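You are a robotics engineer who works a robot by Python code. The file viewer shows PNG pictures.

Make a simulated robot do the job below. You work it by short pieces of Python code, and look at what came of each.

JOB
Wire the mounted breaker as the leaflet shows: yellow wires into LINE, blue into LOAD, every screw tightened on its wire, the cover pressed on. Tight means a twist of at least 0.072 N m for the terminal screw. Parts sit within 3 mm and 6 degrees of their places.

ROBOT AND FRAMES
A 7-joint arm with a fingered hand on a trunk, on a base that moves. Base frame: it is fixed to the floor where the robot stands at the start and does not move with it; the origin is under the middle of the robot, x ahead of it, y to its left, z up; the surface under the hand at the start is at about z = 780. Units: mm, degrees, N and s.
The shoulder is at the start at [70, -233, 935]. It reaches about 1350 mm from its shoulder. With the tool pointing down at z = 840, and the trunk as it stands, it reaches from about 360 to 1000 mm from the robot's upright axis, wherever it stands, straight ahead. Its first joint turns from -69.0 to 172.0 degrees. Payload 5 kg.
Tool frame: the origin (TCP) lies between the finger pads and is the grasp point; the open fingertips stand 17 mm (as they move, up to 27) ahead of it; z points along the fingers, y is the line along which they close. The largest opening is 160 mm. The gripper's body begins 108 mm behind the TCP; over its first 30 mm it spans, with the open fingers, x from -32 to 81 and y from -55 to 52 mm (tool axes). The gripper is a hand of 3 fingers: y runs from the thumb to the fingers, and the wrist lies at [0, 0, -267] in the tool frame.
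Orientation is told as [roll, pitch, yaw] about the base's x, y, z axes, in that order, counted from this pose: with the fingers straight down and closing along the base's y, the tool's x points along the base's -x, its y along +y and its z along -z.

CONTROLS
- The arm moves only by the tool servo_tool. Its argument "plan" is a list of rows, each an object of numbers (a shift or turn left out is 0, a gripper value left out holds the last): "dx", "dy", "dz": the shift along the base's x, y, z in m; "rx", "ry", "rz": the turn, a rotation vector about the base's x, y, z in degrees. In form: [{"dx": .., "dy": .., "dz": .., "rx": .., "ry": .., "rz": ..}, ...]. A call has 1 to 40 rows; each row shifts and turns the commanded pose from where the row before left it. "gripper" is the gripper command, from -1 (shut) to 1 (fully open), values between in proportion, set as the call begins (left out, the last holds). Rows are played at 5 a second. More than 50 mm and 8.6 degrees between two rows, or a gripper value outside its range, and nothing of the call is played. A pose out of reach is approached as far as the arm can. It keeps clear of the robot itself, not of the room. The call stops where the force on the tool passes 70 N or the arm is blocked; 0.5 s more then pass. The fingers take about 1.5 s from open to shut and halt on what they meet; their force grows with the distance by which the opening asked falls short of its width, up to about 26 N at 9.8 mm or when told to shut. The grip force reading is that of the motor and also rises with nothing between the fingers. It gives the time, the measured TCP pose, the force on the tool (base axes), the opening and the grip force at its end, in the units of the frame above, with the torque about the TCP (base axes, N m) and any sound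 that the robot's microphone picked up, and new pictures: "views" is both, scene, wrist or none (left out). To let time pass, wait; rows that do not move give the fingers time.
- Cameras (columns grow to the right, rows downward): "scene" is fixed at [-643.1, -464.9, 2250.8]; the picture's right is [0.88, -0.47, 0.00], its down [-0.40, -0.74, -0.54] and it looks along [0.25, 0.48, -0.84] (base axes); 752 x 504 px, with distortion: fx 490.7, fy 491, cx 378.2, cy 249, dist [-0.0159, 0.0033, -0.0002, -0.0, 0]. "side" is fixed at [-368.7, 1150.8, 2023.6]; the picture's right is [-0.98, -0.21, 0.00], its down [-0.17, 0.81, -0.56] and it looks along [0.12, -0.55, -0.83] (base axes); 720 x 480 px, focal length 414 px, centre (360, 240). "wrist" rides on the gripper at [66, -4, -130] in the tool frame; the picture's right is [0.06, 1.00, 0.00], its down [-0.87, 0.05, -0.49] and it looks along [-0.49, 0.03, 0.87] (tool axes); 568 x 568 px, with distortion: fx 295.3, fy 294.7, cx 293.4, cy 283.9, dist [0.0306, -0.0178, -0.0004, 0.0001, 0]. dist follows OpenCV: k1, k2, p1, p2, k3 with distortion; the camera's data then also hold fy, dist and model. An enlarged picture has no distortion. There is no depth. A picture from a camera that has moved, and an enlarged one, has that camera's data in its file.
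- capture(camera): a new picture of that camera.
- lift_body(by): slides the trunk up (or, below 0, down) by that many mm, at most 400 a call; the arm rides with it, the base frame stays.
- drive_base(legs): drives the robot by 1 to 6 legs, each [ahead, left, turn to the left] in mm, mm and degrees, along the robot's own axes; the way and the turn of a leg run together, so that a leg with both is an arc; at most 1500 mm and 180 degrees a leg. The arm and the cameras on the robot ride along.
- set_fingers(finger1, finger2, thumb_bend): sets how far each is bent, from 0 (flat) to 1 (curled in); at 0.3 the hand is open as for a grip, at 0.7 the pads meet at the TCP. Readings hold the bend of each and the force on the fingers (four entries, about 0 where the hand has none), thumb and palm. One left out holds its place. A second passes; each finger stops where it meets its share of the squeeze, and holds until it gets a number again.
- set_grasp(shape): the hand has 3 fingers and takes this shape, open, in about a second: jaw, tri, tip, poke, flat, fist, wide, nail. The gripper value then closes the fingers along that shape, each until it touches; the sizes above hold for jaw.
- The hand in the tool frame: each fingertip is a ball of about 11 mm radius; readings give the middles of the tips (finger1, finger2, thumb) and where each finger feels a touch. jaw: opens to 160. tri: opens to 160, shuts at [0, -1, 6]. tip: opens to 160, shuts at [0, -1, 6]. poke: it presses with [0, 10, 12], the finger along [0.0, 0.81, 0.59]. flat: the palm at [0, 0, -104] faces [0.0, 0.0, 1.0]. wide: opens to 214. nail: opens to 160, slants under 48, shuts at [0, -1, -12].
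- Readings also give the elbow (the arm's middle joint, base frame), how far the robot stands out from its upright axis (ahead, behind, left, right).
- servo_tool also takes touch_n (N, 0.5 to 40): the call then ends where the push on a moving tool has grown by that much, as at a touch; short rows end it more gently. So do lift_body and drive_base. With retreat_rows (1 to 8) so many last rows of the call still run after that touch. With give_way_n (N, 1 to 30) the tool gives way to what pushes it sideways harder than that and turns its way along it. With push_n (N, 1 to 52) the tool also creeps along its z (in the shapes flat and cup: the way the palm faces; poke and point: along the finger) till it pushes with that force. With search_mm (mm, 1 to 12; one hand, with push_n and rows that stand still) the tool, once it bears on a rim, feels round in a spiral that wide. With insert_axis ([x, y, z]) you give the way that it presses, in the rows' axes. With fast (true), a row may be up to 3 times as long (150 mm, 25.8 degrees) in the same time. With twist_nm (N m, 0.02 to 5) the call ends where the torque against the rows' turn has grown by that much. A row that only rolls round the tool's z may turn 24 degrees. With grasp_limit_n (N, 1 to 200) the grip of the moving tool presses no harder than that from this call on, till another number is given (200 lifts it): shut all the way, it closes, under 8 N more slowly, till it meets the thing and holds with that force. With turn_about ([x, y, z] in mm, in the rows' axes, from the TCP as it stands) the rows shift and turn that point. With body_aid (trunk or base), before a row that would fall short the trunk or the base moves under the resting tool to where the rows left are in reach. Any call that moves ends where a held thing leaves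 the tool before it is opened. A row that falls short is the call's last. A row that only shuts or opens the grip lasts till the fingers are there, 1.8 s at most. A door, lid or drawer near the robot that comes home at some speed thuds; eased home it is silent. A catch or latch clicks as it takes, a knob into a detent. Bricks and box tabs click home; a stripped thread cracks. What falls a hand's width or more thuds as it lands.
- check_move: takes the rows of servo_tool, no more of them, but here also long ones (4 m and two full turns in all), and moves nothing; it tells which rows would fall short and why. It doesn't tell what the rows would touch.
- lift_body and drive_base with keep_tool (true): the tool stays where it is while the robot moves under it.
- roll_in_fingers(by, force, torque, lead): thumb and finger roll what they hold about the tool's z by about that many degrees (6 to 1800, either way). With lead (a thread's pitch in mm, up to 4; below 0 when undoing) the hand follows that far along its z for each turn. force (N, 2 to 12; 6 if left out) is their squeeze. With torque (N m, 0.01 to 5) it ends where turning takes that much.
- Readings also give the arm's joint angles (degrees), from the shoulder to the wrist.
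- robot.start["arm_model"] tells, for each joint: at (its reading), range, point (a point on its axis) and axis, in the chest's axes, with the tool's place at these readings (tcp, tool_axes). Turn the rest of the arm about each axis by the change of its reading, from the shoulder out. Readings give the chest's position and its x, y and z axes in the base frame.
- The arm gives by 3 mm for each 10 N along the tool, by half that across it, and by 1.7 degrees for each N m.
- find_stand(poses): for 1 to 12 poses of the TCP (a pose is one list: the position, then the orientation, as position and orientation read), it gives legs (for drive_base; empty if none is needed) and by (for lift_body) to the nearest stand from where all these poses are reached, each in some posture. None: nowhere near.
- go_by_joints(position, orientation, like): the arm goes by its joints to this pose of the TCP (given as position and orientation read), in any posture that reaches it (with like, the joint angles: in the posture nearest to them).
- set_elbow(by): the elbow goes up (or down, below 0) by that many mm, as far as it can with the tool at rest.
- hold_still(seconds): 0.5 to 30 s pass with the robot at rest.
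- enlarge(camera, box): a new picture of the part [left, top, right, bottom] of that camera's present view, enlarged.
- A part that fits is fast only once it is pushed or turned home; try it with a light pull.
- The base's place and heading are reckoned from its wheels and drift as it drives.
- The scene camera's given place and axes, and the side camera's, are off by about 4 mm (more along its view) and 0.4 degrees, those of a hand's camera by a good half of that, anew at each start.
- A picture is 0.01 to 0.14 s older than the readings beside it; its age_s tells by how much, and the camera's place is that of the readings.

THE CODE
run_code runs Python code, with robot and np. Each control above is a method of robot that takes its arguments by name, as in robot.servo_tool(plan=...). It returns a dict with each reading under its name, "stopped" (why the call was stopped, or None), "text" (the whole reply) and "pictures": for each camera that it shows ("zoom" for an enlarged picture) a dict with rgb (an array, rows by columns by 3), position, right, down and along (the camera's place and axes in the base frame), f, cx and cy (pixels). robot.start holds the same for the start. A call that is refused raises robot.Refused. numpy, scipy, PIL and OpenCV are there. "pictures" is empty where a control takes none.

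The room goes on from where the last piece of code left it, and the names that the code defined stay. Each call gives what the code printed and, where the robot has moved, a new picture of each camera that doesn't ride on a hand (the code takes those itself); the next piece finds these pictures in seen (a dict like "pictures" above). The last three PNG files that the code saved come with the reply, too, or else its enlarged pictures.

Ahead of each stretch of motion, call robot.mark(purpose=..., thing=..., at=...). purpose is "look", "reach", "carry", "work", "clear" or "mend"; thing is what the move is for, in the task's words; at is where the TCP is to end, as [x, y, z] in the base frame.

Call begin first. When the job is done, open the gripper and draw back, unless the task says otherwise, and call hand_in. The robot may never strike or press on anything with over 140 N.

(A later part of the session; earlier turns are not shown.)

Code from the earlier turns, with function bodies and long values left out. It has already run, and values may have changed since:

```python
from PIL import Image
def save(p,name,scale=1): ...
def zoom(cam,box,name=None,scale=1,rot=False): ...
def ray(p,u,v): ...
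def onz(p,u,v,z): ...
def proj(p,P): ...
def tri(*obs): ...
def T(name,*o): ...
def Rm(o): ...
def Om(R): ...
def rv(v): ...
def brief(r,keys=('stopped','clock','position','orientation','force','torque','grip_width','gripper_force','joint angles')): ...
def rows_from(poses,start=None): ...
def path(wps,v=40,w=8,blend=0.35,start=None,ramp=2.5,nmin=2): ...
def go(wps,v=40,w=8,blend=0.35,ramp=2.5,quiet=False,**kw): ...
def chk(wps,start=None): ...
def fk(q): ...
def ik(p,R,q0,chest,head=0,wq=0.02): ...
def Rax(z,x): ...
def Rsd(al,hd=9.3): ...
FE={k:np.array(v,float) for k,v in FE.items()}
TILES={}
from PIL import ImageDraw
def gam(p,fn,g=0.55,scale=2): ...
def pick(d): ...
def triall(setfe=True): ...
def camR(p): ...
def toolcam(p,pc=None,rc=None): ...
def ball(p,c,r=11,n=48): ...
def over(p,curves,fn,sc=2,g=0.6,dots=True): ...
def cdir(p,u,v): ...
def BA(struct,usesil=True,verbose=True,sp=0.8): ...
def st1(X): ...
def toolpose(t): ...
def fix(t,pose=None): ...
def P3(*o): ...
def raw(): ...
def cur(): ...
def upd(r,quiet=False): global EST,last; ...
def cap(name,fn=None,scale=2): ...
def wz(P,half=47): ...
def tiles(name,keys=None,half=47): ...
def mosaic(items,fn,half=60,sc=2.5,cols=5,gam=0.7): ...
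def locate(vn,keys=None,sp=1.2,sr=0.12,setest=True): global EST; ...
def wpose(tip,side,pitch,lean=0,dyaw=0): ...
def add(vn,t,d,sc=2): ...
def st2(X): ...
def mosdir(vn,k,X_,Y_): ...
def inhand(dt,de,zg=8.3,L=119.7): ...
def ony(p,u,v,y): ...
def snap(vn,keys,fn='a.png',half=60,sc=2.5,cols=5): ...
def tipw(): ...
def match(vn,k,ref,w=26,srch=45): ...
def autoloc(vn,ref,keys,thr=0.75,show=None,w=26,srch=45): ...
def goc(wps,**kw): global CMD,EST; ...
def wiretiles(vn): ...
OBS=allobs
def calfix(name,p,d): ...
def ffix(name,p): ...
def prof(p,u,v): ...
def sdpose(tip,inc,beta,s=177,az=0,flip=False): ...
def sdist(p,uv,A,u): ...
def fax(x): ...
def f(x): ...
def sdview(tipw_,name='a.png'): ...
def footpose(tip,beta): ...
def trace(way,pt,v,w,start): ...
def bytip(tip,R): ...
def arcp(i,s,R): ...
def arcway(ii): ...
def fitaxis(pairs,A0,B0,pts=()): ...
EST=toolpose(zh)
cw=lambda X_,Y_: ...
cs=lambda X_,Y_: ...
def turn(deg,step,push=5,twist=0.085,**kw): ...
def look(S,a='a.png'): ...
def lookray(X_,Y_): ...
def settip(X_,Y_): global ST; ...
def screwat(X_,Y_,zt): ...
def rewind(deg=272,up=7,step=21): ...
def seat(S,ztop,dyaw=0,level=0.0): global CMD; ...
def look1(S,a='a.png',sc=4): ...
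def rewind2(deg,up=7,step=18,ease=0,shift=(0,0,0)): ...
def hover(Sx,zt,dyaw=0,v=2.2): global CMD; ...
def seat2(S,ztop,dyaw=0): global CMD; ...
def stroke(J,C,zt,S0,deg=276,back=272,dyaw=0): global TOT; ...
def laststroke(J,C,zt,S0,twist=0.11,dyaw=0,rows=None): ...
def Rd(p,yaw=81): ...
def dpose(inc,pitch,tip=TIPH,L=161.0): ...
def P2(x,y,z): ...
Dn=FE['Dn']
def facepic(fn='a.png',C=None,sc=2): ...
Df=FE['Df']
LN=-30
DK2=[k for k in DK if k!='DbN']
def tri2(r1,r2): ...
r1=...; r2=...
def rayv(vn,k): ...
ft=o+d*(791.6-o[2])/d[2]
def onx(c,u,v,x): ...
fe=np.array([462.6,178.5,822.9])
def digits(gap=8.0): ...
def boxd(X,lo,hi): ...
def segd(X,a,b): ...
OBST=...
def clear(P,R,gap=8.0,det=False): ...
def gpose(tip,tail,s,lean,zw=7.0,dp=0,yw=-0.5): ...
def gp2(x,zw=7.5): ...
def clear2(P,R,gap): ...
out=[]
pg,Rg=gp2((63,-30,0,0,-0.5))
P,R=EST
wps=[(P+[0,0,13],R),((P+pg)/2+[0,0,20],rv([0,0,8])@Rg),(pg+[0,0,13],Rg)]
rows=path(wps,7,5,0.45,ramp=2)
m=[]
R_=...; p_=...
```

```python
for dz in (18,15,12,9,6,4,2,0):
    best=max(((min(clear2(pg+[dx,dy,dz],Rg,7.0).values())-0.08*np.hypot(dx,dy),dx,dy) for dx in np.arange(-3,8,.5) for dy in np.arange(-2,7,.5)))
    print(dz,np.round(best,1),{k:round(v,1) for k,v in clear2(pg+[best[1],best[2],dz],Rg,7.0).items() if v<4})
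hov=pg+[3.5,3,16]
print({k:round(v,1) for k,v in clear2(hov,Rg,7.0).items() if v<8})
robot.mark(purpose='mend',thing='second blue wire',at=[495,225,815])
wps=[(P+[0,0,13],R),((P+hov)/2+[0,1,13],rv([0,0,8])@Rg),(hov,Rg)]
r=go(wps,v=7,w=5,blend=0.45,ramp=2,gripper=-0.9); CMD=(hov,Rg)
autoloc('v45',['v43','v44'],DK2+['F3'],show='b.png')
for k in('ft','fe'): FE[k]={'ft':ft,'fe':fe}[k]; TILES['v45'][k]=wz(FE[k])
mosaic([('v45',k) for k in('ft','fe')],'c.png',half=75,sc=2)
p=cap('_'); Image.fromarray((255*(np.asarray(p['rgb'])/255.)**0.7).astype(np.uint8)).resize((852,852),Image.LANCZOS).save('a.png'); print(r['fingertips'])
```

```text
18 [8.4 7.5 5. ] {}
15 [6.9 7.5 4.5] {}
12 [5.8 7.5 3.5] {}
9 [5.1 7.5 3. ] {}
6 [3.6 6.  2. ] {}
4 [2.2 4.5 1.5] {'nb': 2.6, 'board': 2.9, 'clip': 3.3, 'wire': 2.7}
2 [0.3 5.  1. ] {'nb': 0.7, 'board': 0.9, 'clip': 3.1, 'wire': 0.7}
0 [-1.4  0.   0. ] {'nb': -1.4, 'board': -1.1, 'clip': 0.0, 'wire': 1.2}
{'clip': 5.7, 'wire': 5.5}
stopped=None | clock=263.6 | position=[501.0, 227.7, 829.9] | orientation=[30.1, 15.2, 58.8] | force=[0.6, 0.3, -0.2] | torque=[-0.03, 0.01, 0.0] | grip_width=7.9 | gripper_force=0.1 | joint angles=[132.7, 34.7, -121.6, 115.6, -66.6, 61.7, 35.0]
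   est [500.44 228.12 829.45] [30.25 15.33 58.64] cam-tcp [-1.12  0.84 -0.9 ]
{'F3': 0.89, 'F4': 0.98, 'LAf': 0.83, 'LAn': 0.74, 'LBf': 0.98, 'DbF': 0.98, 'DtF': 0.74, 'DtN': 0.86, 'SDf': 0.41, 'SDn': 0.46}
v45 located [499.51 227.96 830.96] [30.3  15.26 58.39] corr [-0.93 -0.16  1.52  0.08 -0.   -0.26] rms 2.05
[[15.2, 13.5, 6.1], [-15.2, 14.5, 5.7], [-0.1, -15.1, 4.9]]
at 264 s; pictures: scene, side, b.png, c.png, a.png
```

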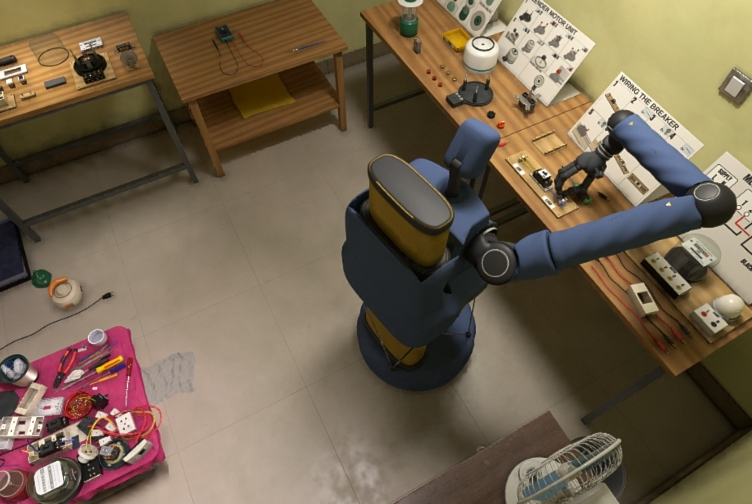

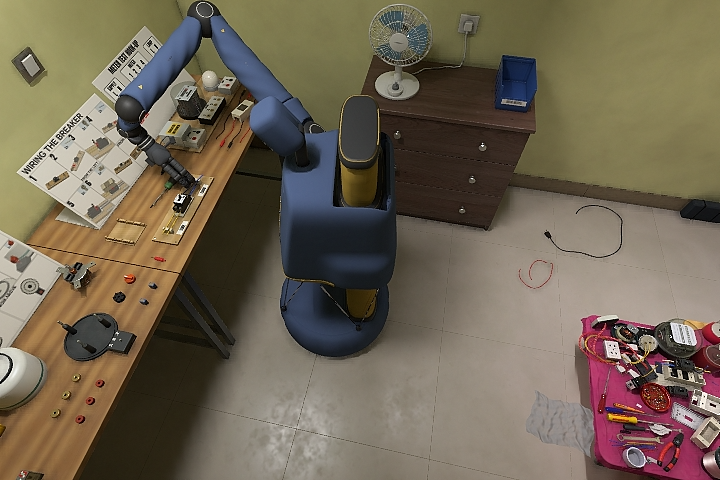

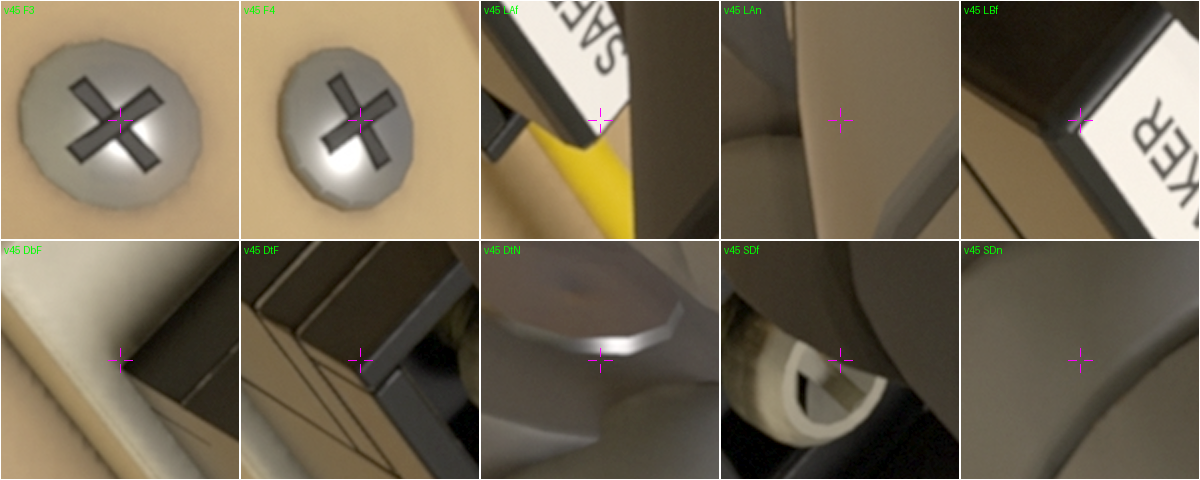

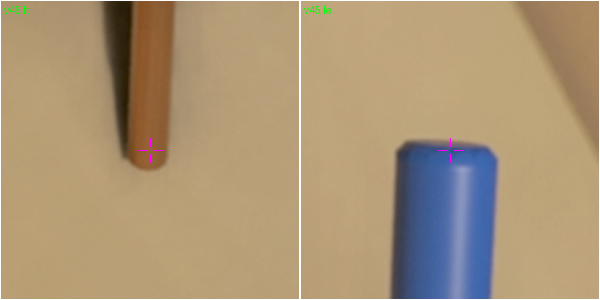

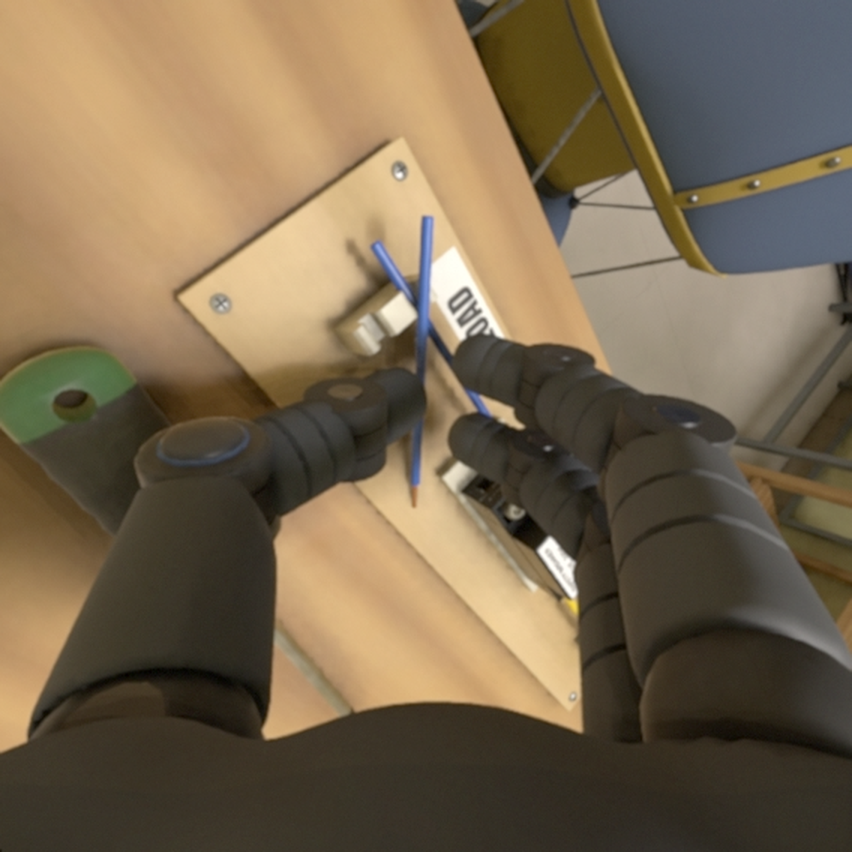

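```python
for k in('LAn','DtN','SDf','SDn'): OBS.pop(('v45',k),None)
pick({('v45',k):v for k,v in dict(F3=(114,124),F4=(359,122),LAf=(596,136),LBf=(1072,131),DbF=(119,367),DtF=(361,376)).items()})
locate('v45')
pick({('v45','ft'):(148,158),('v45','fe'):(447,152)})
o,d=rayv('v45','ft'); print('tip',o+d*(791.6-o[2])/d[2],ft)
o,d=rayv('v45','fe'); x,e=tri2((o,d),r1); print('tail',x,e,tri2((o,d),r2))
locate('v45')
TILES['v45']['F1']=wz(FE['F1']);TILES['v45']['te']=wz(FE['te'])
mosaic([('v45',k) for k in('F1','te','F3','F4','ft','fe')],'c.png',half=50,sc=2,cols=6)
```

```text
v45 located [499.05 228.02 830.57] [30.25 15.3  58.55] corr [-1.39 -0.1   1.12  0.02 -0.02 -0.09] rms 0.15
tip [523.2  276.53 791.6 ] [523.36 276.45 791.6 ]
tail [462.54 178.49 822.8 ] [np.float64(0.10546117144015081), np.float64(0.10546117144019282)] (array([462.84, 178.39, 823.13]), [np.float64(0.05809938981455975), np.float64(0.05809938981447877)])
v45 located [499.06 228.05 830.58] [30.22 15.31 58.53] corr [-1.38 -0.07  1.13  0.   -0.04 -0.1 ] rms 0.14
at 264 s; pictures: c.png
```

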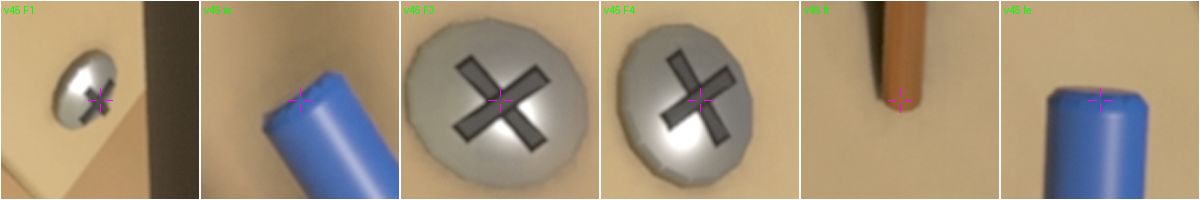

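```python
RK=['F3','F4','LAf','LBf','DbF','DtF']
CMD=EST
r=goc([(pg+[5,2,6],Rg)],v=2.5,w=2,ramp=1.5,touch_n=2.5)
autoloc('v46','v45',RK+['ft','fe'])
print(EST[0]-pg,{k:round(v,1) for k,v in clear2(*EST,7.0).items() if v<8})
def wire_in_tool(s_=63):
    u=(fe-ft)/np.linalg.norm(fe-ft); return [np.round(EST[1].T@(ft+u*(s_+k)-EST[0]),1) for k in(-15,0,15)]
print(wire_in_tool())
```

```text
stopped=None | clock=265.1 | position=[499.8, 226.1, 820.3] | orientation=[29.9, 15.1, 58.1] | force=[-0.8, -0.2, -0.6] | torque=[-0.01, 0.03, 0.01] | grip_width=7.9 | gripper_force=0.0 | joint angles=[131.9, 35.3, -121.5, 116.2, -66.2, 60.4, 35.7]
   est [499.68 226.32 820.39] [30.02 15.08 58.15] cam-tcp [-0.23  0.44  0.17]
{'F3': 0.99, 'F4': 1.0, 'LAf': 0.31, 'LBf': 1.0, 'DbF': 1.0, 'DtF': 0.99, 'ft': 1.0, 'fe': 1.0}
v46 located [498.99 225.78 820.94] [29.98 15.13 58.01] corr [-0.7  -0.54  0.56 -0.06 -0.01 -0.13] rms 0.13
[3.92 1.24 6.32] {'nb': 3.3, 'board': 5.2, 'clip': 2.7, 'wire': 3.0}
[array([-13.6,  -1.6,  14.9]), array([ 1.4, -1.6, 14.8]), array([16.4, -1.7, 14.8])]
at 265 s; pictures: scene, side, 1195_zoom.png, 1197_zoom.png, 1199_zoom.png
```

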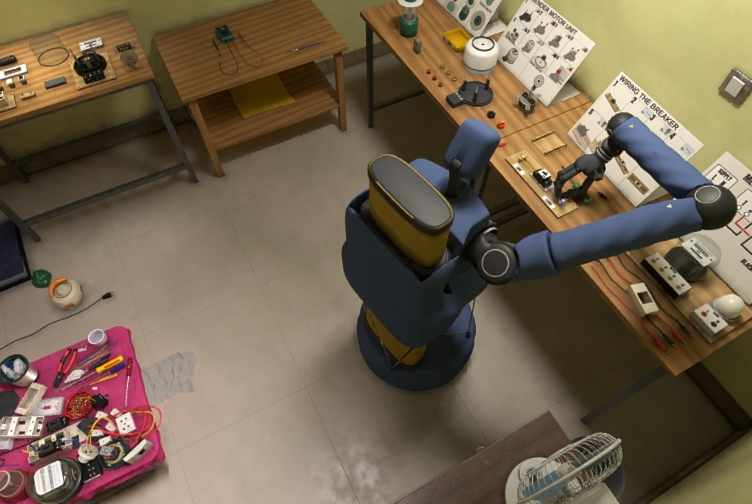

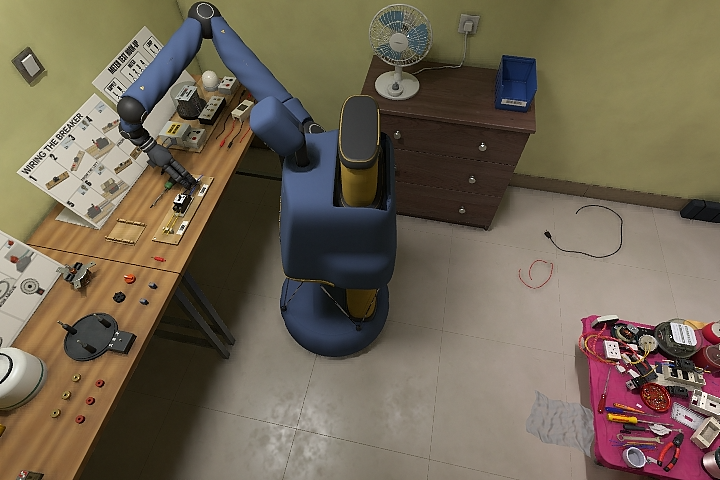

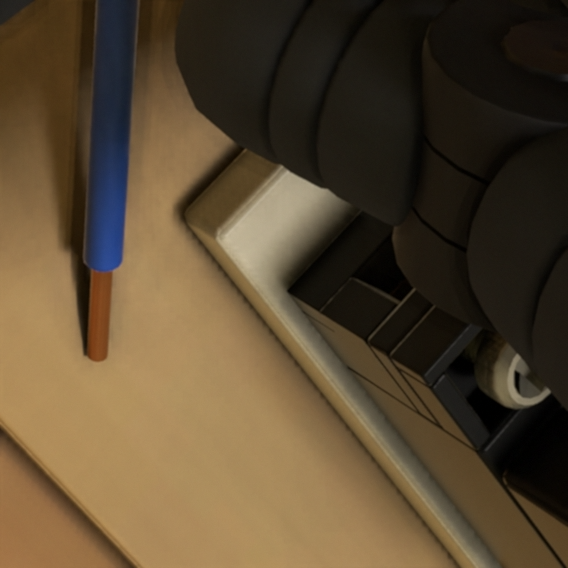

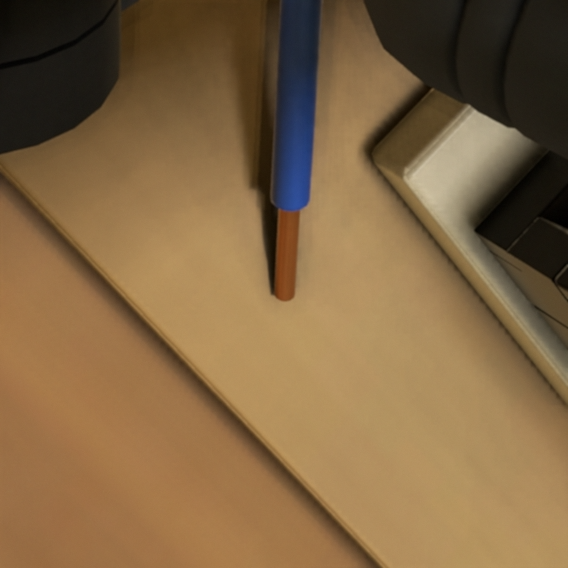

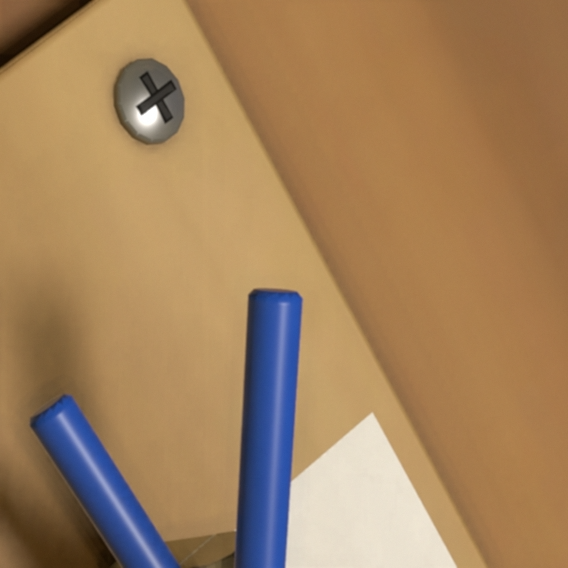

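```python
CMD=EST
r=goc([(pg+[0,0.4,-0.3],Rg)],v=1.2,w=1,ramp=1.2,touch_n=2.5)
autoloc('v47',['v46','v45'],['F3','F4','LBf','DbF','DtF'])
print(EST[0]-pg,{k:round(v,1) for k,v in clear2(*EST,7.0).items() if v<8}); print(wire_in_tool(),r['finger forces'],r.get('touch'))
for k in('ft','fe','te'): TILES['v47'][k]=wz(FE[k])
mosaic([('v47',k) for k in('ft','fe','te')],'c.png',half=60,sc=2)
```

```text
stopped=stopped in row 8: the force on the tool changed by as much as was asked; the commanded pose now lies on the row's line, as far along as the tool got | clock=267.2 | position=[497.3, 226.4, 815.1] | orientation=[29.9, 15.1, 58.1] | force=[0.3, 0.8, 2.5] | torque=[-0.02, 0.0, -0.02] | grip_width=8.5 | gripper_force=0.1 | joint angles=[131.5, 35.5, -121.3, 116.7, -66.0, 59.8, 36.2]
   est [497.36 226.48 815.72] [29.97 15.05 58.12] cam-tcp [0.11 0.16 1.23]
{'F3': 1.0, 'F4': 1.0, 'LBf': 1.0, 'DbF': 1.0, 'DtF': 0.99}
v47 located [496.64 225.48 816.15] [29.96 15.07 58.01] corr [-0.72 -1.    0.43 -0.02  0.01 -0.1 ] rms 0.15
[1.58 0.94 1.53] {'nb': -0.1, 'board': 0.4, 'clip': 1.5, 'wire': 1.4}
[array([-13.8,  -0.7,   9.6]), array([ 1.2, -0.7,  9.6]), array([16.2, -0.7,  9.5])] [0.1, 0.0, 0.0, 0.1, 1.5, 0.0] [None, None, [-7.6, -17.1, 17.6]]
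at 267 s; pictures: scene, side, c.png
```

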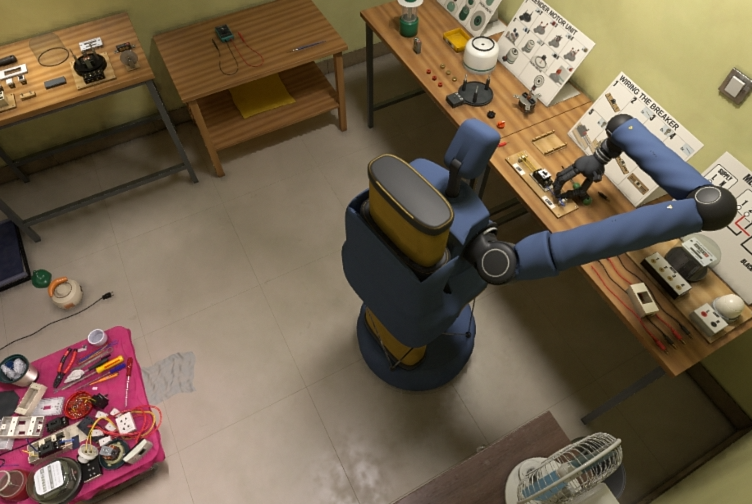

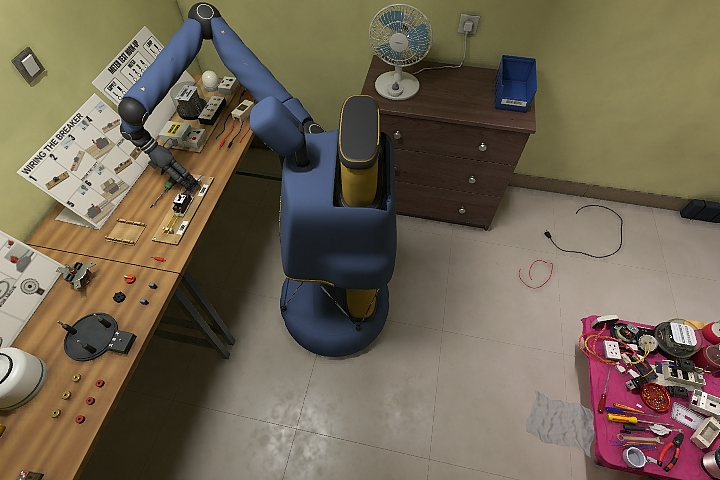

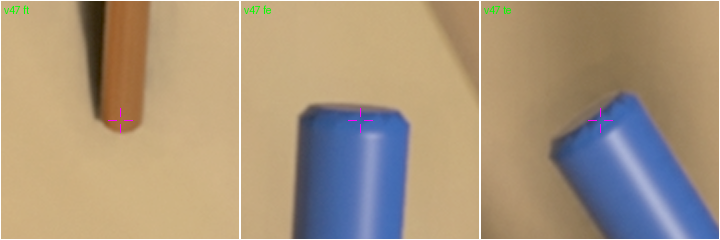

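```python
pg2,Rg2=gp2((63,-27,0,0,-0.6),zw=7.0)
print(pg2,{k:round(v,1) for k,v in clear2(pg2,Rg2,4.4).items() if v<8})
rows=[{}]+path([(pg2,Rg2)],0.9,1.0,ramp=1)
r=robot.servo_tool(plan=rows,gripper=-0.945,touch_n=4); upd(r); CMD=(pg2,Rg2)
autoloc('v48',['v47','v46'],['F3','F4','LBf','DbF','DtF'])
print(EST[0]-pg2,{k:round(v,1) for k,v in clear2(*EST,4.4).items() if v<8}); print(wire_in_tool(),r['finger forces'],r.get('touch'),r['fingertips'])
for k in('ft','fe','te'): TILES['v48'][k]=wz(FE[k])
mosaic([('v48',k) for k in('ft','fe','te')],'c.png',half=60,sc=2)
```

```text
[494.46 224.84 814.39] {'nb': -2.9, 'board': -0.4, 'clip': 0.5, 'wire': -0.3}
stopped=stopped in row 6: the force on the tool changed by as much as was asked; the commanded pose now lies on the row's line, as far along as the tool got | clock=269.1 | position=[497.0, 226.3, 815.0] | orientation=[28.1, 15.3, 58.4] | force=[0.5, -0.5, 3.0] | torque=[0.0, 0.0, 0.03] | grip_width=5.3 | gripper_force=1.7 | joint angles=[132.1, 34.7, -121.3, 117.0, -66.6, 58.9, 36.0]
   est [496.46 226.71 815.57] [28.25 15.34 58.4 ] cam-tcp [-1.08  0.82  1.13]
{'F3': 0.99, 'F4': 1.0, 'LBf': 0.79, 'DbF': 1.0, 'DtF': 0.99}
v48 located [496.45 225.4  816.2 ] [28.25 15.33 58.3 ] corr [-0.02 -1.31  0.63  0.01 -0.01 -0.1 ] rms 0.29
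[1.99 0.56 1.81] {'nb': -1.0, 'board': 1.3, 'clip': 1.8, 'wire': 0.4}
[array([-14. ,  -0.5,   9.5]), array([ 1. , -0.5,  9.5]), array([16. , -0.5,  9.6])] [1.7, 0.2, 0.0, 0.0, 0.3, 0.0] [[13.1, 8.5, 14.9], None, [-0.7, -2.2, 8.2]] [[14.6, 12.5, 5.8], [-15.1, 10.9, 5.8], [0.2, -12.0, 3.6]]
at 269 s; pictures: scene, side, c.png
```

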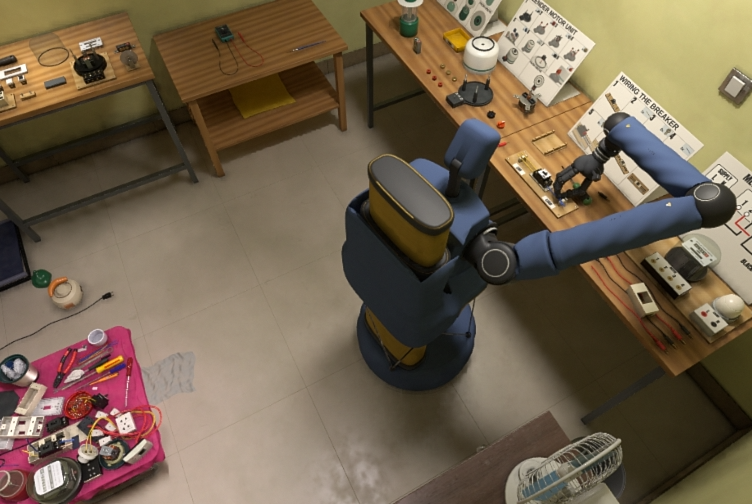

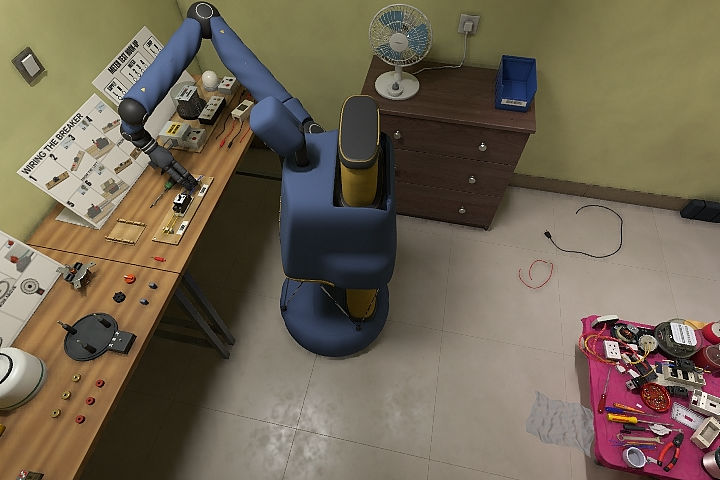

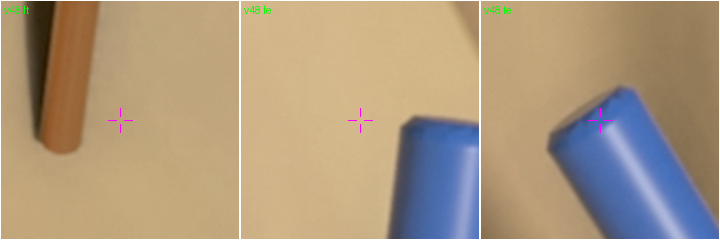

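```python
OBS.pop(('v48','LBf'),None); locate('v48')
pick({('v48','ft'):(61,141)})
o,d=rayv('v48','ft'); ft2=o+d*(791.6-o[2])/d[2]; OBS.pop(('v48','ft'))
FE['fe']=fe+EST[1]@np.array([0,3.5,0]); TILES['v48']['fe']=wz(FE['fe']); mosaic([('v48','fe')],'c.png',half=60,sc=2)
s2=ffix('side',zoom('side',[180,176,204,192])); sc_=1.6
im=Image.fromarray((255*(np.asarray(s2['rgb'])/255.)**0.5).astype(np.uint8)).resize((1152,768),Image.BICUBIC); im.save('a.png'); print(ft2)
sc2=ffix('scene',zoom('scene',[545,180,581,204])); Image.fromarray((255*(np.asarray(sc2['rgb'])/255.)**0.5).astype(np.uint8)).save('b.png')
```

```text
v48 located [496.39 225.44 815.8 ] [28.26 15.38 58.29] corr [-0.07 -1.27  0.23 -0.03  0.02 -0.11] rms 0.09
[526.38 274.4  791.6 ]
at 269 s; pictures: c.png, a.png, b.png
```

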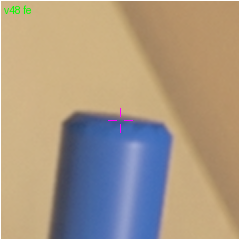

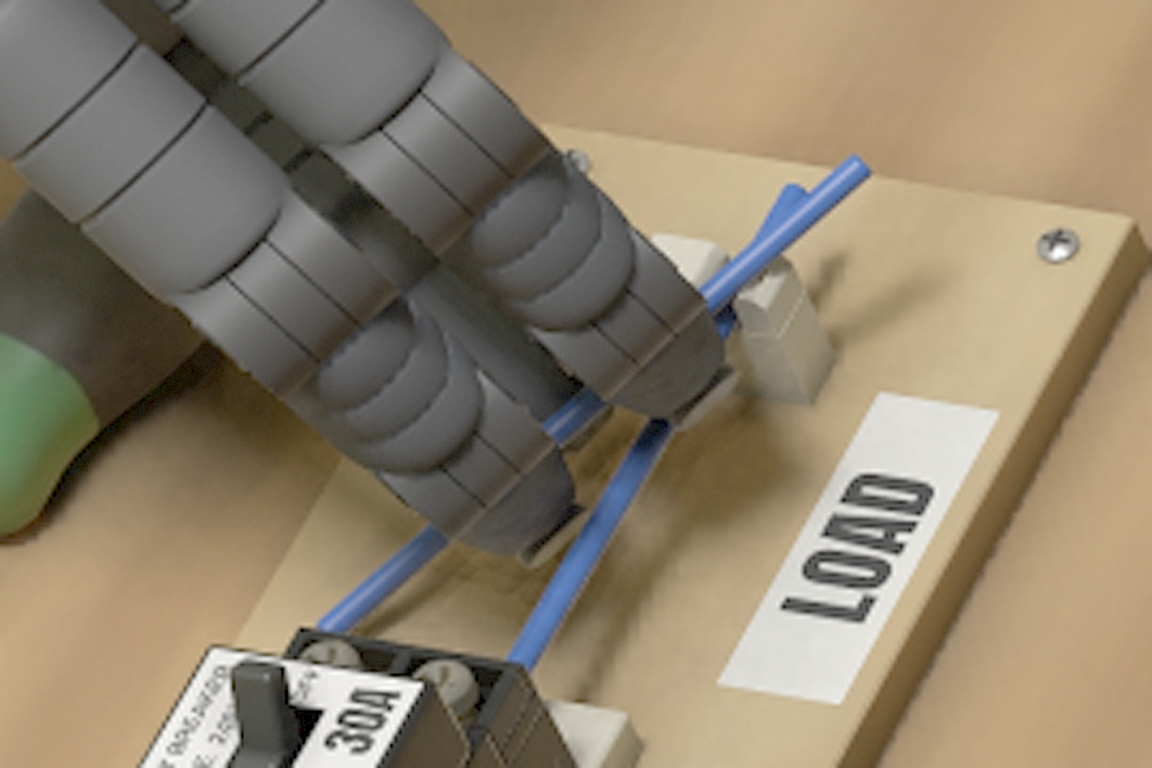

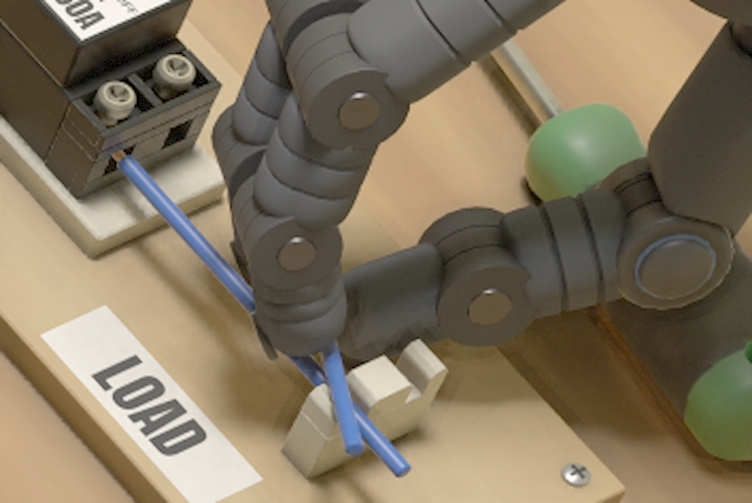

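```python
pick({('v48','fe'):(118,124)}); ra=rayv('v48','fe'); OBS.pop(('v48','fe'))
# side picture: same offset as for the earlier tail picture (851,155) <-> old fe
u0,v0=(proj(s2,fe)+.5)*1.6; du,dv=851-u0,154-v0
rb=ray(s2,(861-du)/1.6-.5,(164-dv)/1.6-.5); fe2,e=tri2(ra,rb); print(fe2,e,np.linalg.norm(fe2-ft2),du,dv)
ft_old,fe_old=ft,fe; ft,fe=ft2,fe2
print(wire_in_tool(63)); u=(fe-ft)/np.linalg.norm(fe-ft); print('at clip',ft+u*(203.5-ft[1])/u[1])
for ds in(0,1.5,3):
  for ln in(0,-2,-4):
    for dp in(0,-2,2):
        P,R=EST; c=P+R@np.array([0,-0.5,9.]); Rr=rv(R[:,0]*ln)@rv(R[:,1]*dp); P_=c+Rr@(P-c)+u*ds; R_=Rr@R
        base=clear2(P,R,2.6)
        for dz in np.arange(3,-3,-0.1):
            cl=clear2(P_+R_[:,2]*dz,R_,2.6)
            if cl['nb']>=base['nb']-0.1 and cl['board']>=0.3 and cl['clip']>-0.3: break
        print(ds,ln,dp,round(dz,1),{k:round(v,1) for k,v in cl.items() if v<3})
Image.new('RGB',(8,8)).save('c.png')
```

```text
[459.79 180.7  823.59] [np.float64(0.02931572342191351), np.float64(0.029315723422017093)] 119.32392018010827 -1.4747168967223843 2.735314419421769
[array([-13.9,  -0.9,   8.5]), array([ 1.1, -0.1,  8.9]), array([16.1,  0.8,  9.3])]
at clip [475.99 203.5  815.8 ]
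0 0 0 0.1 {'nb': -1.9, 'board': 1.2, 'clip': 1.9, 'wire': -1.6}
0 0 -2 -0.4 {'nb': -1.9, 'board': 1.7, 'clip': 1.7, 'wire': -1.6}
0 0 2 0.6 {'nb': -1.9, 'board': 0.6, 'clip': 2.2, 'wire': -1.6}
0 -2 0 0.5 {'nb': -1.9, 'board': 0.5, 'clip': 1.7, 'wire': -1.7}
0 -2 -2 -0.0 {'nb': -1.9, 'board': 1.1, 'clip': 1.4, 'wire': -1.7}
0 -2 2 0.6 {'nb': -1.5, 'board': 0.3, 'clip': 2.0, 'wire': -1.6}
0 -4 0 0.4 {'nb': -1.5, 'board': 0.4, 'clip': 1.5, 'wire': -1.7}
0 -4 -2 0.3 {'nb': -1.8, 'board': 0.6, 'clip': 1.2, 'wire': -1.8}
0 -4 2 0.3 {'nb': -1.0, 'board': 0.3, 'clip': 1.9, 'wire': -1.5}
1.5 0 0 0.5 {'nb': -1.8, 'board': 1.2, 'clip': 0.4, 'wire': -1.7}
1.5 0 -2 -0.0 {'nb': -1.8, 'board': 1.8, 'clip': 0.2, 'wire': -1.7}
1.5 0 2 1.0 {'nb': -1.8, 'board': 0.7, 'clip': 0.7, 'wire': -1.7}
1.5 -2 0 0.9 {'nb': -1.8, 'board': 0.6, 'clip': 0.2, 'wire': -1.8}
1.5 -2 -2 0.4 {'nb': -1.8, 'board': 1.2, 'clip': -0.0, 'wire': -1.8}
1.5 -2 2 1.1 {'nb': -1.6, 'board': 0.3, 'clip': 0.5, 'wire': -1.7}
1.5 -4 0 0.9 {'nb': -1.5, 'board': 0.4, 'clip': 0.0, 'wire': -1.8}
1.5 -4 -2 0.8 {'nb': -1.8, 'board': 0.6, 'clip': -0.3, 'wire': -1.8}
1.5 -4 2 0.8 {'nb': -1.0, 'board': 0.3, 'clip': 0.3, 'wire': -1.6}
3 0 0 -2.9 {'nb': 1.5, 'clip': -0.3, 'wire': -0.6}
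3 0 -2 -2.9 {'nb': 1.1, 'clip': -0.8, 'wire': -0.8}
3 0 2 -1.3 {'nb': 0.2, 'clip': -0.3, 'wire': -1.0}
3 -2 0 -2.9 {'nb': 1.5, 'clip': -0.5, 'wire': -0.6}
3 -2 -2 -2.9 {'nb': 1.3, 'clip': -1.0, 'wire': -0.8}
3 -2 2 -2.1 {'nb': 1.0, 'clip': -0.3, 'wire': -0.7}
3 -4 0 -2.9 {'nb': 1.6, 'clip': -0.7, 'wire': -0.5}
3 -4 -2 -2.9 {'nb': 1.6, 'clip': -1.2, 'wire': -0.8}
3 -4 2 -2.9 {'nb': 1.3, 'clip': -0.3, 'wire': -0.3}
at 269 s; pictures: c.png
```

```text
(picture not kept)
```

```python
P,R=EST; a=R[:,0]*(-1.25)
rows=[dict(rx=float(a[0]),ry=float(a[1]),rz=float(a[2]))]*2+[{}]
r=robot.servo_tool(plan=rows,turn_about=[float(v) for v in R@np.array([13.1,8.5,14.9])],push_n=4.5); upd(r)
print(r['finger forces'],r.get('touch'),r['fingertips'])
autoloc('v49',['v48'],['F3','F4','DbF','DtF'])
print(wire_in_tool(63))
for k,P_ in(('ft',ft),('fe',fe),('te',FE['te'])): FE[k]=P_; TILES['v49'][k]=wz(P_)
mosaic([('v49',k) for k in('ft','fe','te')],'c.png',half=60,sc=2)
```

```text
stopped=None | clock=270.0 | position=[496.6, 226.0, 815.1] | orientation=[29.8, 15.4, 58.4] | force=[0.9, 0.1, 3.2] | torque=[-0.02, 0.04, -0.01] | grip_width=4.7 | gripper_force=1.8 | joint angles=[131.4, 35.3, -121.3, 116.7, -66.4, 59.8, 35.9]
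   est [496.5  226.5  814.43] [29.81 15.37 58.35] cam-tcp [-0.19  1.01 -1.34]
[2.7, 0.7, 0.0, 0.0, 0.9, 0.0] [[12.7, 7.8, 13.2], [-15.5, 2.0, 9.3], [-0.2, -1.0, 7.6]] [[14.6, 12.5, 5.8], [-15.1, 10.9, 5.8], [0.2, -12.0, 3.6]]
{'F3': 0.99, 'F4': 1.0, 'DbF': 1.0, 'DtF': 0.99}
v49 located [495.82 225.26 814.95] [29.82 15.43 58.22] corr [-0.68 -1.24  0.52 -0.05  0.04 -0.13] rms 0.1
[array([-14.1,  -1. ,   7.5]), array([ 0.9, -0.2,  7.9]), array([15.9,  0.6,  8.3])]
at 270 s; pictures: scene, side, c.png
```

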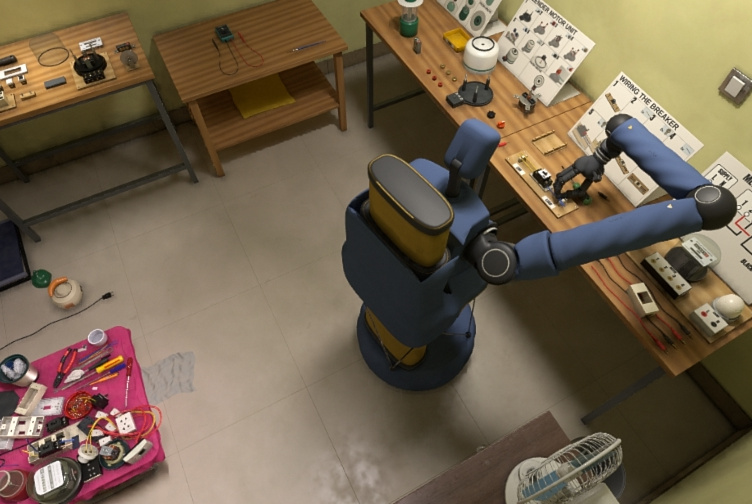

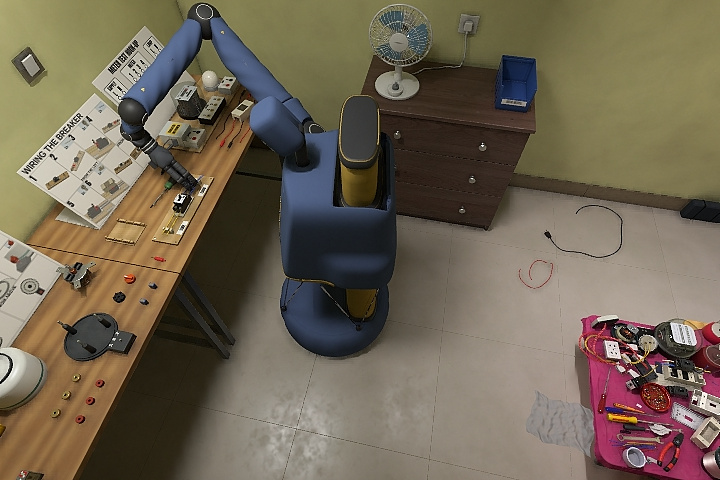

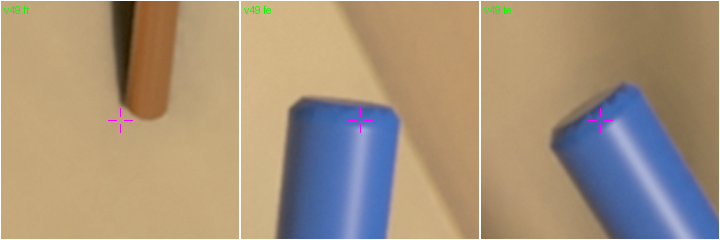

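```python
r=robot.servo_tool(plan=[{},{},dict(dz=0.001),dict(dz=0.002),dict(dz=0.003),dict(dz=0.003),dict(dz=0.002)],gripper=-1,grasp_limit_n=5); upd(r)
print(r['finger forces'],r.get('touch'),r['fingertips'])
autoloc('v50',['v49','v46'],['F3','F4','DbF','DtF'])
WT=np.array([-62.0,-1.8,8.0]);WD=np.array([1,0.02,0.]);WD/=np.linalg.norm(WD)
TILES['v50']['te']=wz(FE['te']); mosaic([('v50','te')],'b.png',half=60,sc=2); wiretiles('v50')
```

```text
stopped=None | clock=271.9 | position=[496.7, 225.5, 823.4] | orientation=[29.7, 15.4, 58.2] | force=[0.0, 0.0, 0.0] | torque=[-0.02, -0.01, 0.04] | grip_width=3.0 | gripper_force=3.5 | joint angles=[132.1, 35.2, -121.0, 116.3, -67.0, 60.6, 35.6]
   est [497.24 225.74 823.72] [29.69 15.34 58.22] cam-tcp [1.07 0.49 0.64]
[0.7, 0.6, 0.0, 0.0, 1.1, 0.0] [[16.0, 3.1, 9.2], [-14.8, 1.9, 8.0], [-1.0, -1.6, 8.5]] [[15.1, 10.6, 6.2], [-15.1, 10.9, 5.8], [0.2, -12.0, 3.6]]
{'F3': 0.99, 'F4': 1.0, 'DbF': 1.0, 'DtF': 0.99}
v50 located [496.35 225.64 824.69] [29.69 15.38 58.16] corr [-0.89 -0.11  0.97 -0.03  0.03 -0.07] rms 0.08
at 272 s; pictures: scene, side, b.png, c.png
```

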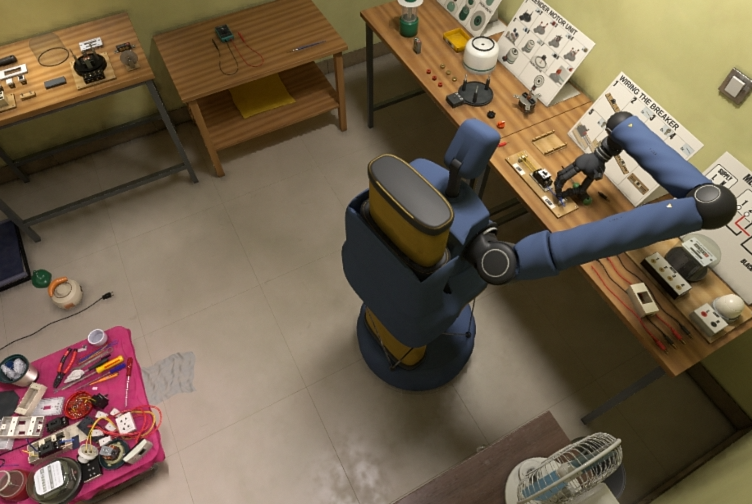

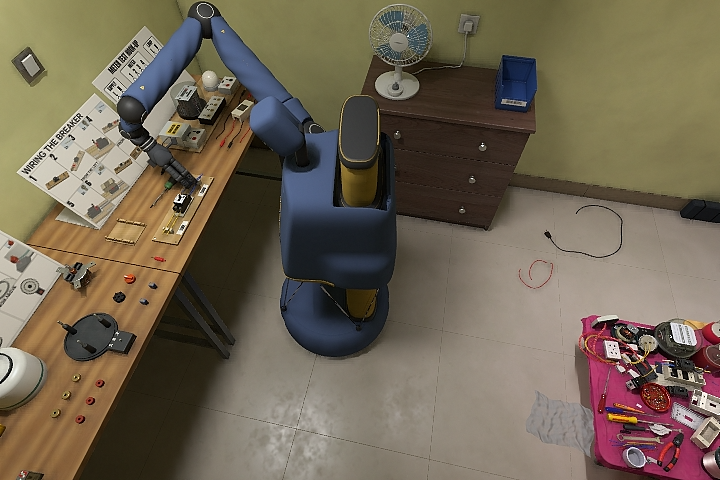

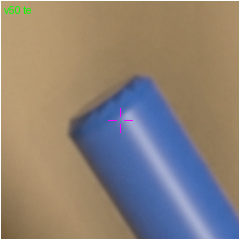

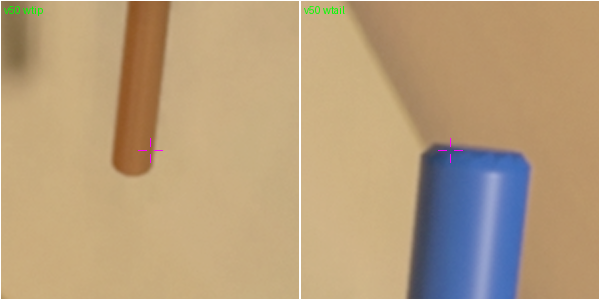

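```python
dt=mosdir('v50','wtip',132,165); de=mosdir('v50','wtail',475,154)
WT,WD=inhand(dt,de,zg=8.6); print(WT,WD,tipw())
robot.mark(purpose='carry',thing='second blue wire',at=[499,233,818])
P,R=EST
ph,Rh=wpose(Df+[0,-4.5,1.2],-1,11.0,LN); print(ph,Om(Rh),{k:round(v,1) for k,v in clear2(ph,Rh,2).items() if v<12 and k!='wire'})
pm,Rmid=wpose(np.array([505,275.5,812.5]),-1,13,LN,dyaw=-13)
wps=[(P+[0,0,7],R),(pm,Rmid),(ph,Rh)]
rows=path(wps,5,4,0.45,ramp=2); p_,R_=P.copy(),R.copy()
for w in rows:
    p_=p_+np.array([w.get('dx',0),w.get('dy',0),w.get('dz',0)])*1000; R_=rv([w.get('rx',0),w.get('ry',0),w.get('rz',0)])@R_
    c=clear2(p_,R_,2.0); c.pop('wire'); X=np.array([p_+R_@(WT+WD*k) for k in np.arange(0,120,2.)])
    print((p_+R_@WT).round(1),round(min(c.values()),1),round(min(float(f(X).min()) for f in OBST.values()),1))
```

```text
tip [-62.16  -2.71   6.97] tail [57.42  1.59 10.1 ]
[-62.16  -2.71   6.97] [1.   0.04 0.03] [526.   275.46 801.07]
[498.9  219.77 829.48] [30.5  11.26 92.94] {'nb': 5.3, 'clip': 4.8}
[526.  275.5 802.3] 3.2 11.8
[525.8 275.5 805.9] 3.7 15.4
[522.4 276.  808.6] 4.1 17.0
[518.8 276.4 809.6] 3.8 16.8
[515.1 276.5 810.4] 3.2 13.6
[511.2 276.3 811.2] 2.5 10.6
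[507.5 276.3 811.8] 1.9 8.4
[504.  276.6 811.9] 1.7 7.0
[500.8 277.4 811.5] 2.4 6.2
[497.7 278.4 810.8] 3.5 5.2
[495.4 279.  810.3] 4.4 4.6
[494.6 279.2 810.1] 4.8 4.5
at 272 s; pictures: none, as the robot has not moved
```

```python
pm,Rmid=wpose(np.array([505,276,814]),-1,13,LN,dyaw=-13)
wps=[(P+[0,0,8],R),(pm,Rmid),(ph,Rh)]
r=go(wps,v=5,w=4,blend=0.45,ramp=2); CMD=(ph,Rh)
print(r['finger forces'],r.get('touch'),r['fingertips'])
autoloc('v51',['v44','v43'],DK2)
print('tip',tipw()); t=facepic(); wiretiles('v51')
```

```text
stopped=None | clock=274.6 | position=[499.9, 221.4, 828.6] | orientation=[30.9, 11.0, 93.1] | force=[-0.6, -0.5, 0.6] | torque=[-0.02, 0.0, 0.0] | grip_width=3.5 | gripper_force=3.1 | joint angles=[138.7, 21.3, -130.5, 114.0, -71.5, 63.9, -6.1]
   est [499.75 221.38 828.45] [30.82 11.04 93.08] cam-tcp [-0.3  -0.05 -0.3 ]
[0.7, 0.8, 0.0, 0.0, 1.6, 0.0] [[15.1, 3.2, 8.7], [-15.2, 1.2, 8.2], [-0.6, -2.0, 8.1]] [[14.9, 11.9, 5.5], [-15.1, 10.9, 5.8], [0.5, -11.3, 4.2]]
{'F3': 1.0, 'F4': 1.0, 'LAf': 0.82, 'LAn': 1.0, 'LBf': 1.0, 'DbF': 1.0, 'DtF': 0.98, 'DtN': 1.0, 'SDf': 0.99, 'SDn': 1.0}
v51 located [499.01 218.95 829.77] [30.78 11.01 93.  ] corr [-0.75 -2.42  1.32  0.04 -0.04 -0.08] rms 0.54
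tip [494.65 278.41 810.66]
at 275 s; pictures: scene, side, a.png, c.png
```

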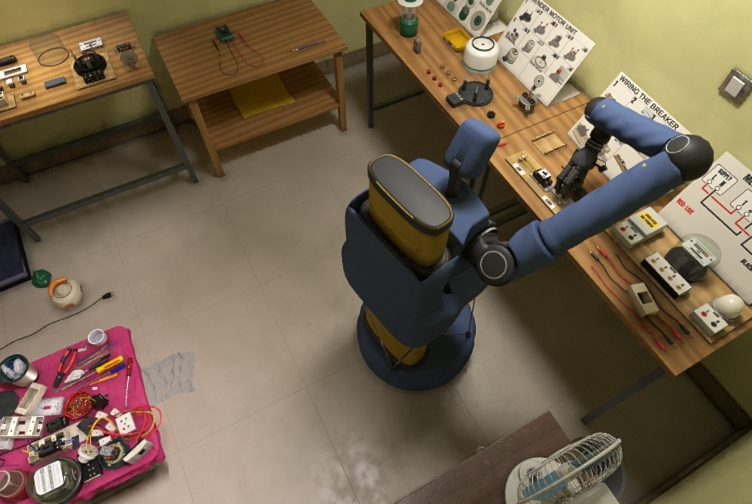

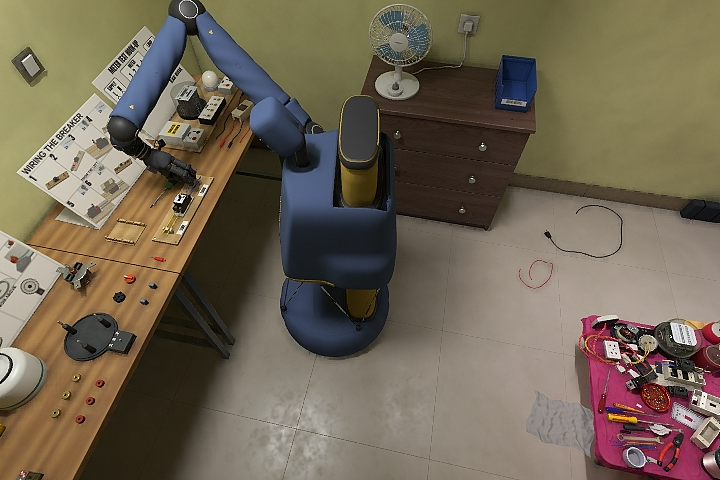

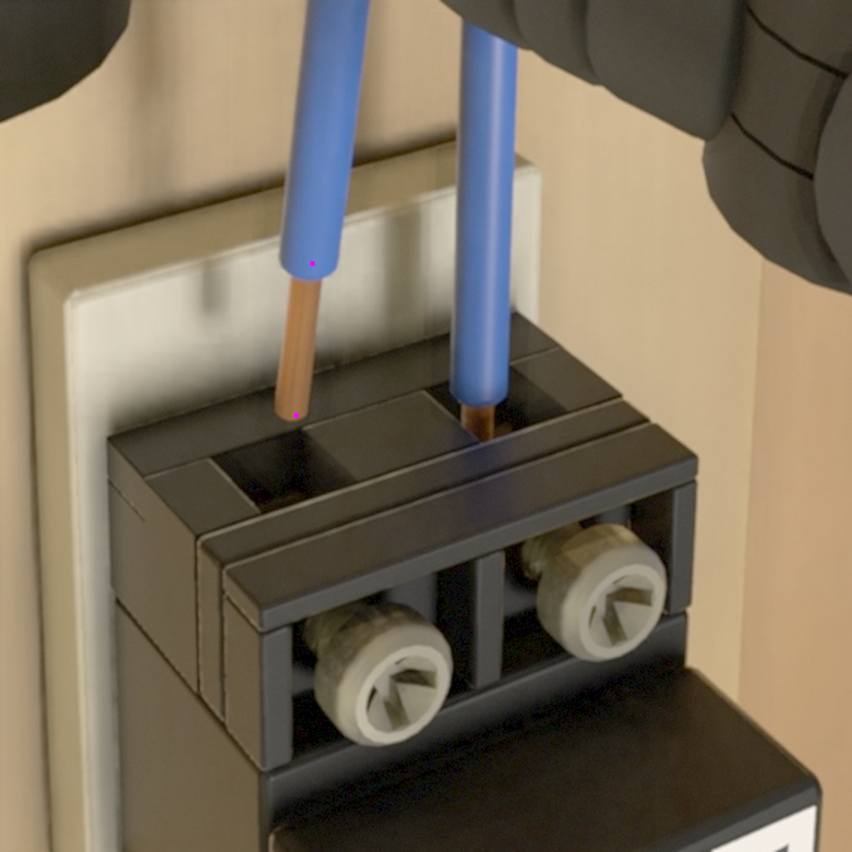

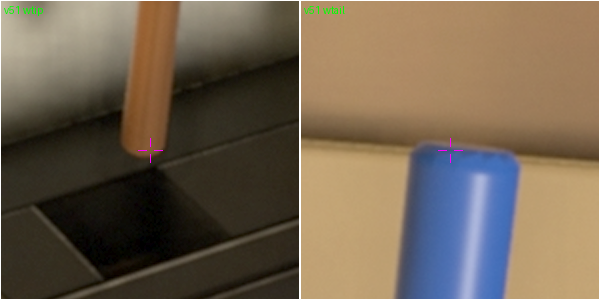

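```python
OBS.pop(('v51','LAf'),None); dt=mosdir('v51','wtip',144,146); de=mosdir('v51','wtail',464,152); locate('v51')
WT,WD=inhand(dt,de,zg=8.6); print(WT,WD,tipw())
def overl(cam,box,fn,sc_=1.4):
    s2=ffix(cam,zoom(cam,box)); h,w=s2['rgb'].shape[:2]
    im=Image.fromarray((255*(np.asarray(s2['rgb'])/255.)**0.55).astype(np.uint8)).resize((int(w*sc_),int(h*sc_)),Image.BICUBIC); d=ImageDraw.Draw(im)
    for k in (0,13.5,30,119.7):
        u,v=(proj(s2,tipw()+EST[1]@WD*k)+.5)*sc_-.5; d.ellipse([u-2,v-2,u+2,v+2],fill=(255,0,255))
    for P in (FE['SDf'],FE['SDn'],FE['F4'],FE['te'],Df,Dn,FE['DtF'],FE['DbN']):
        u,v=(proj(s2,P)+.5)*sc_-.5; d.ellipse([u-2,v-2,u+2,v+2],fill=(0,255,0))
    im.save(fn); return s2
s2=overl('side',[176,172,206,198],'a.png'); s3=overl('scene',[538,178,574,204],'b.png')
```

```text
v51 located [498.94 219.02 829.65] [30.8  11.06 93.03] corr [-0.81 -2.36  1.2  -0.01 -0.02 -0.05] rms 0.2
tip [-62.15  -3.04   7.25] tail [57.41  2.1   9.85]
[-62.15  -3.04   7.25] [1.   0.04 0.02] [494.69 278.38 810.1 ]
at 275 s; pictures: a.png, b.png
```

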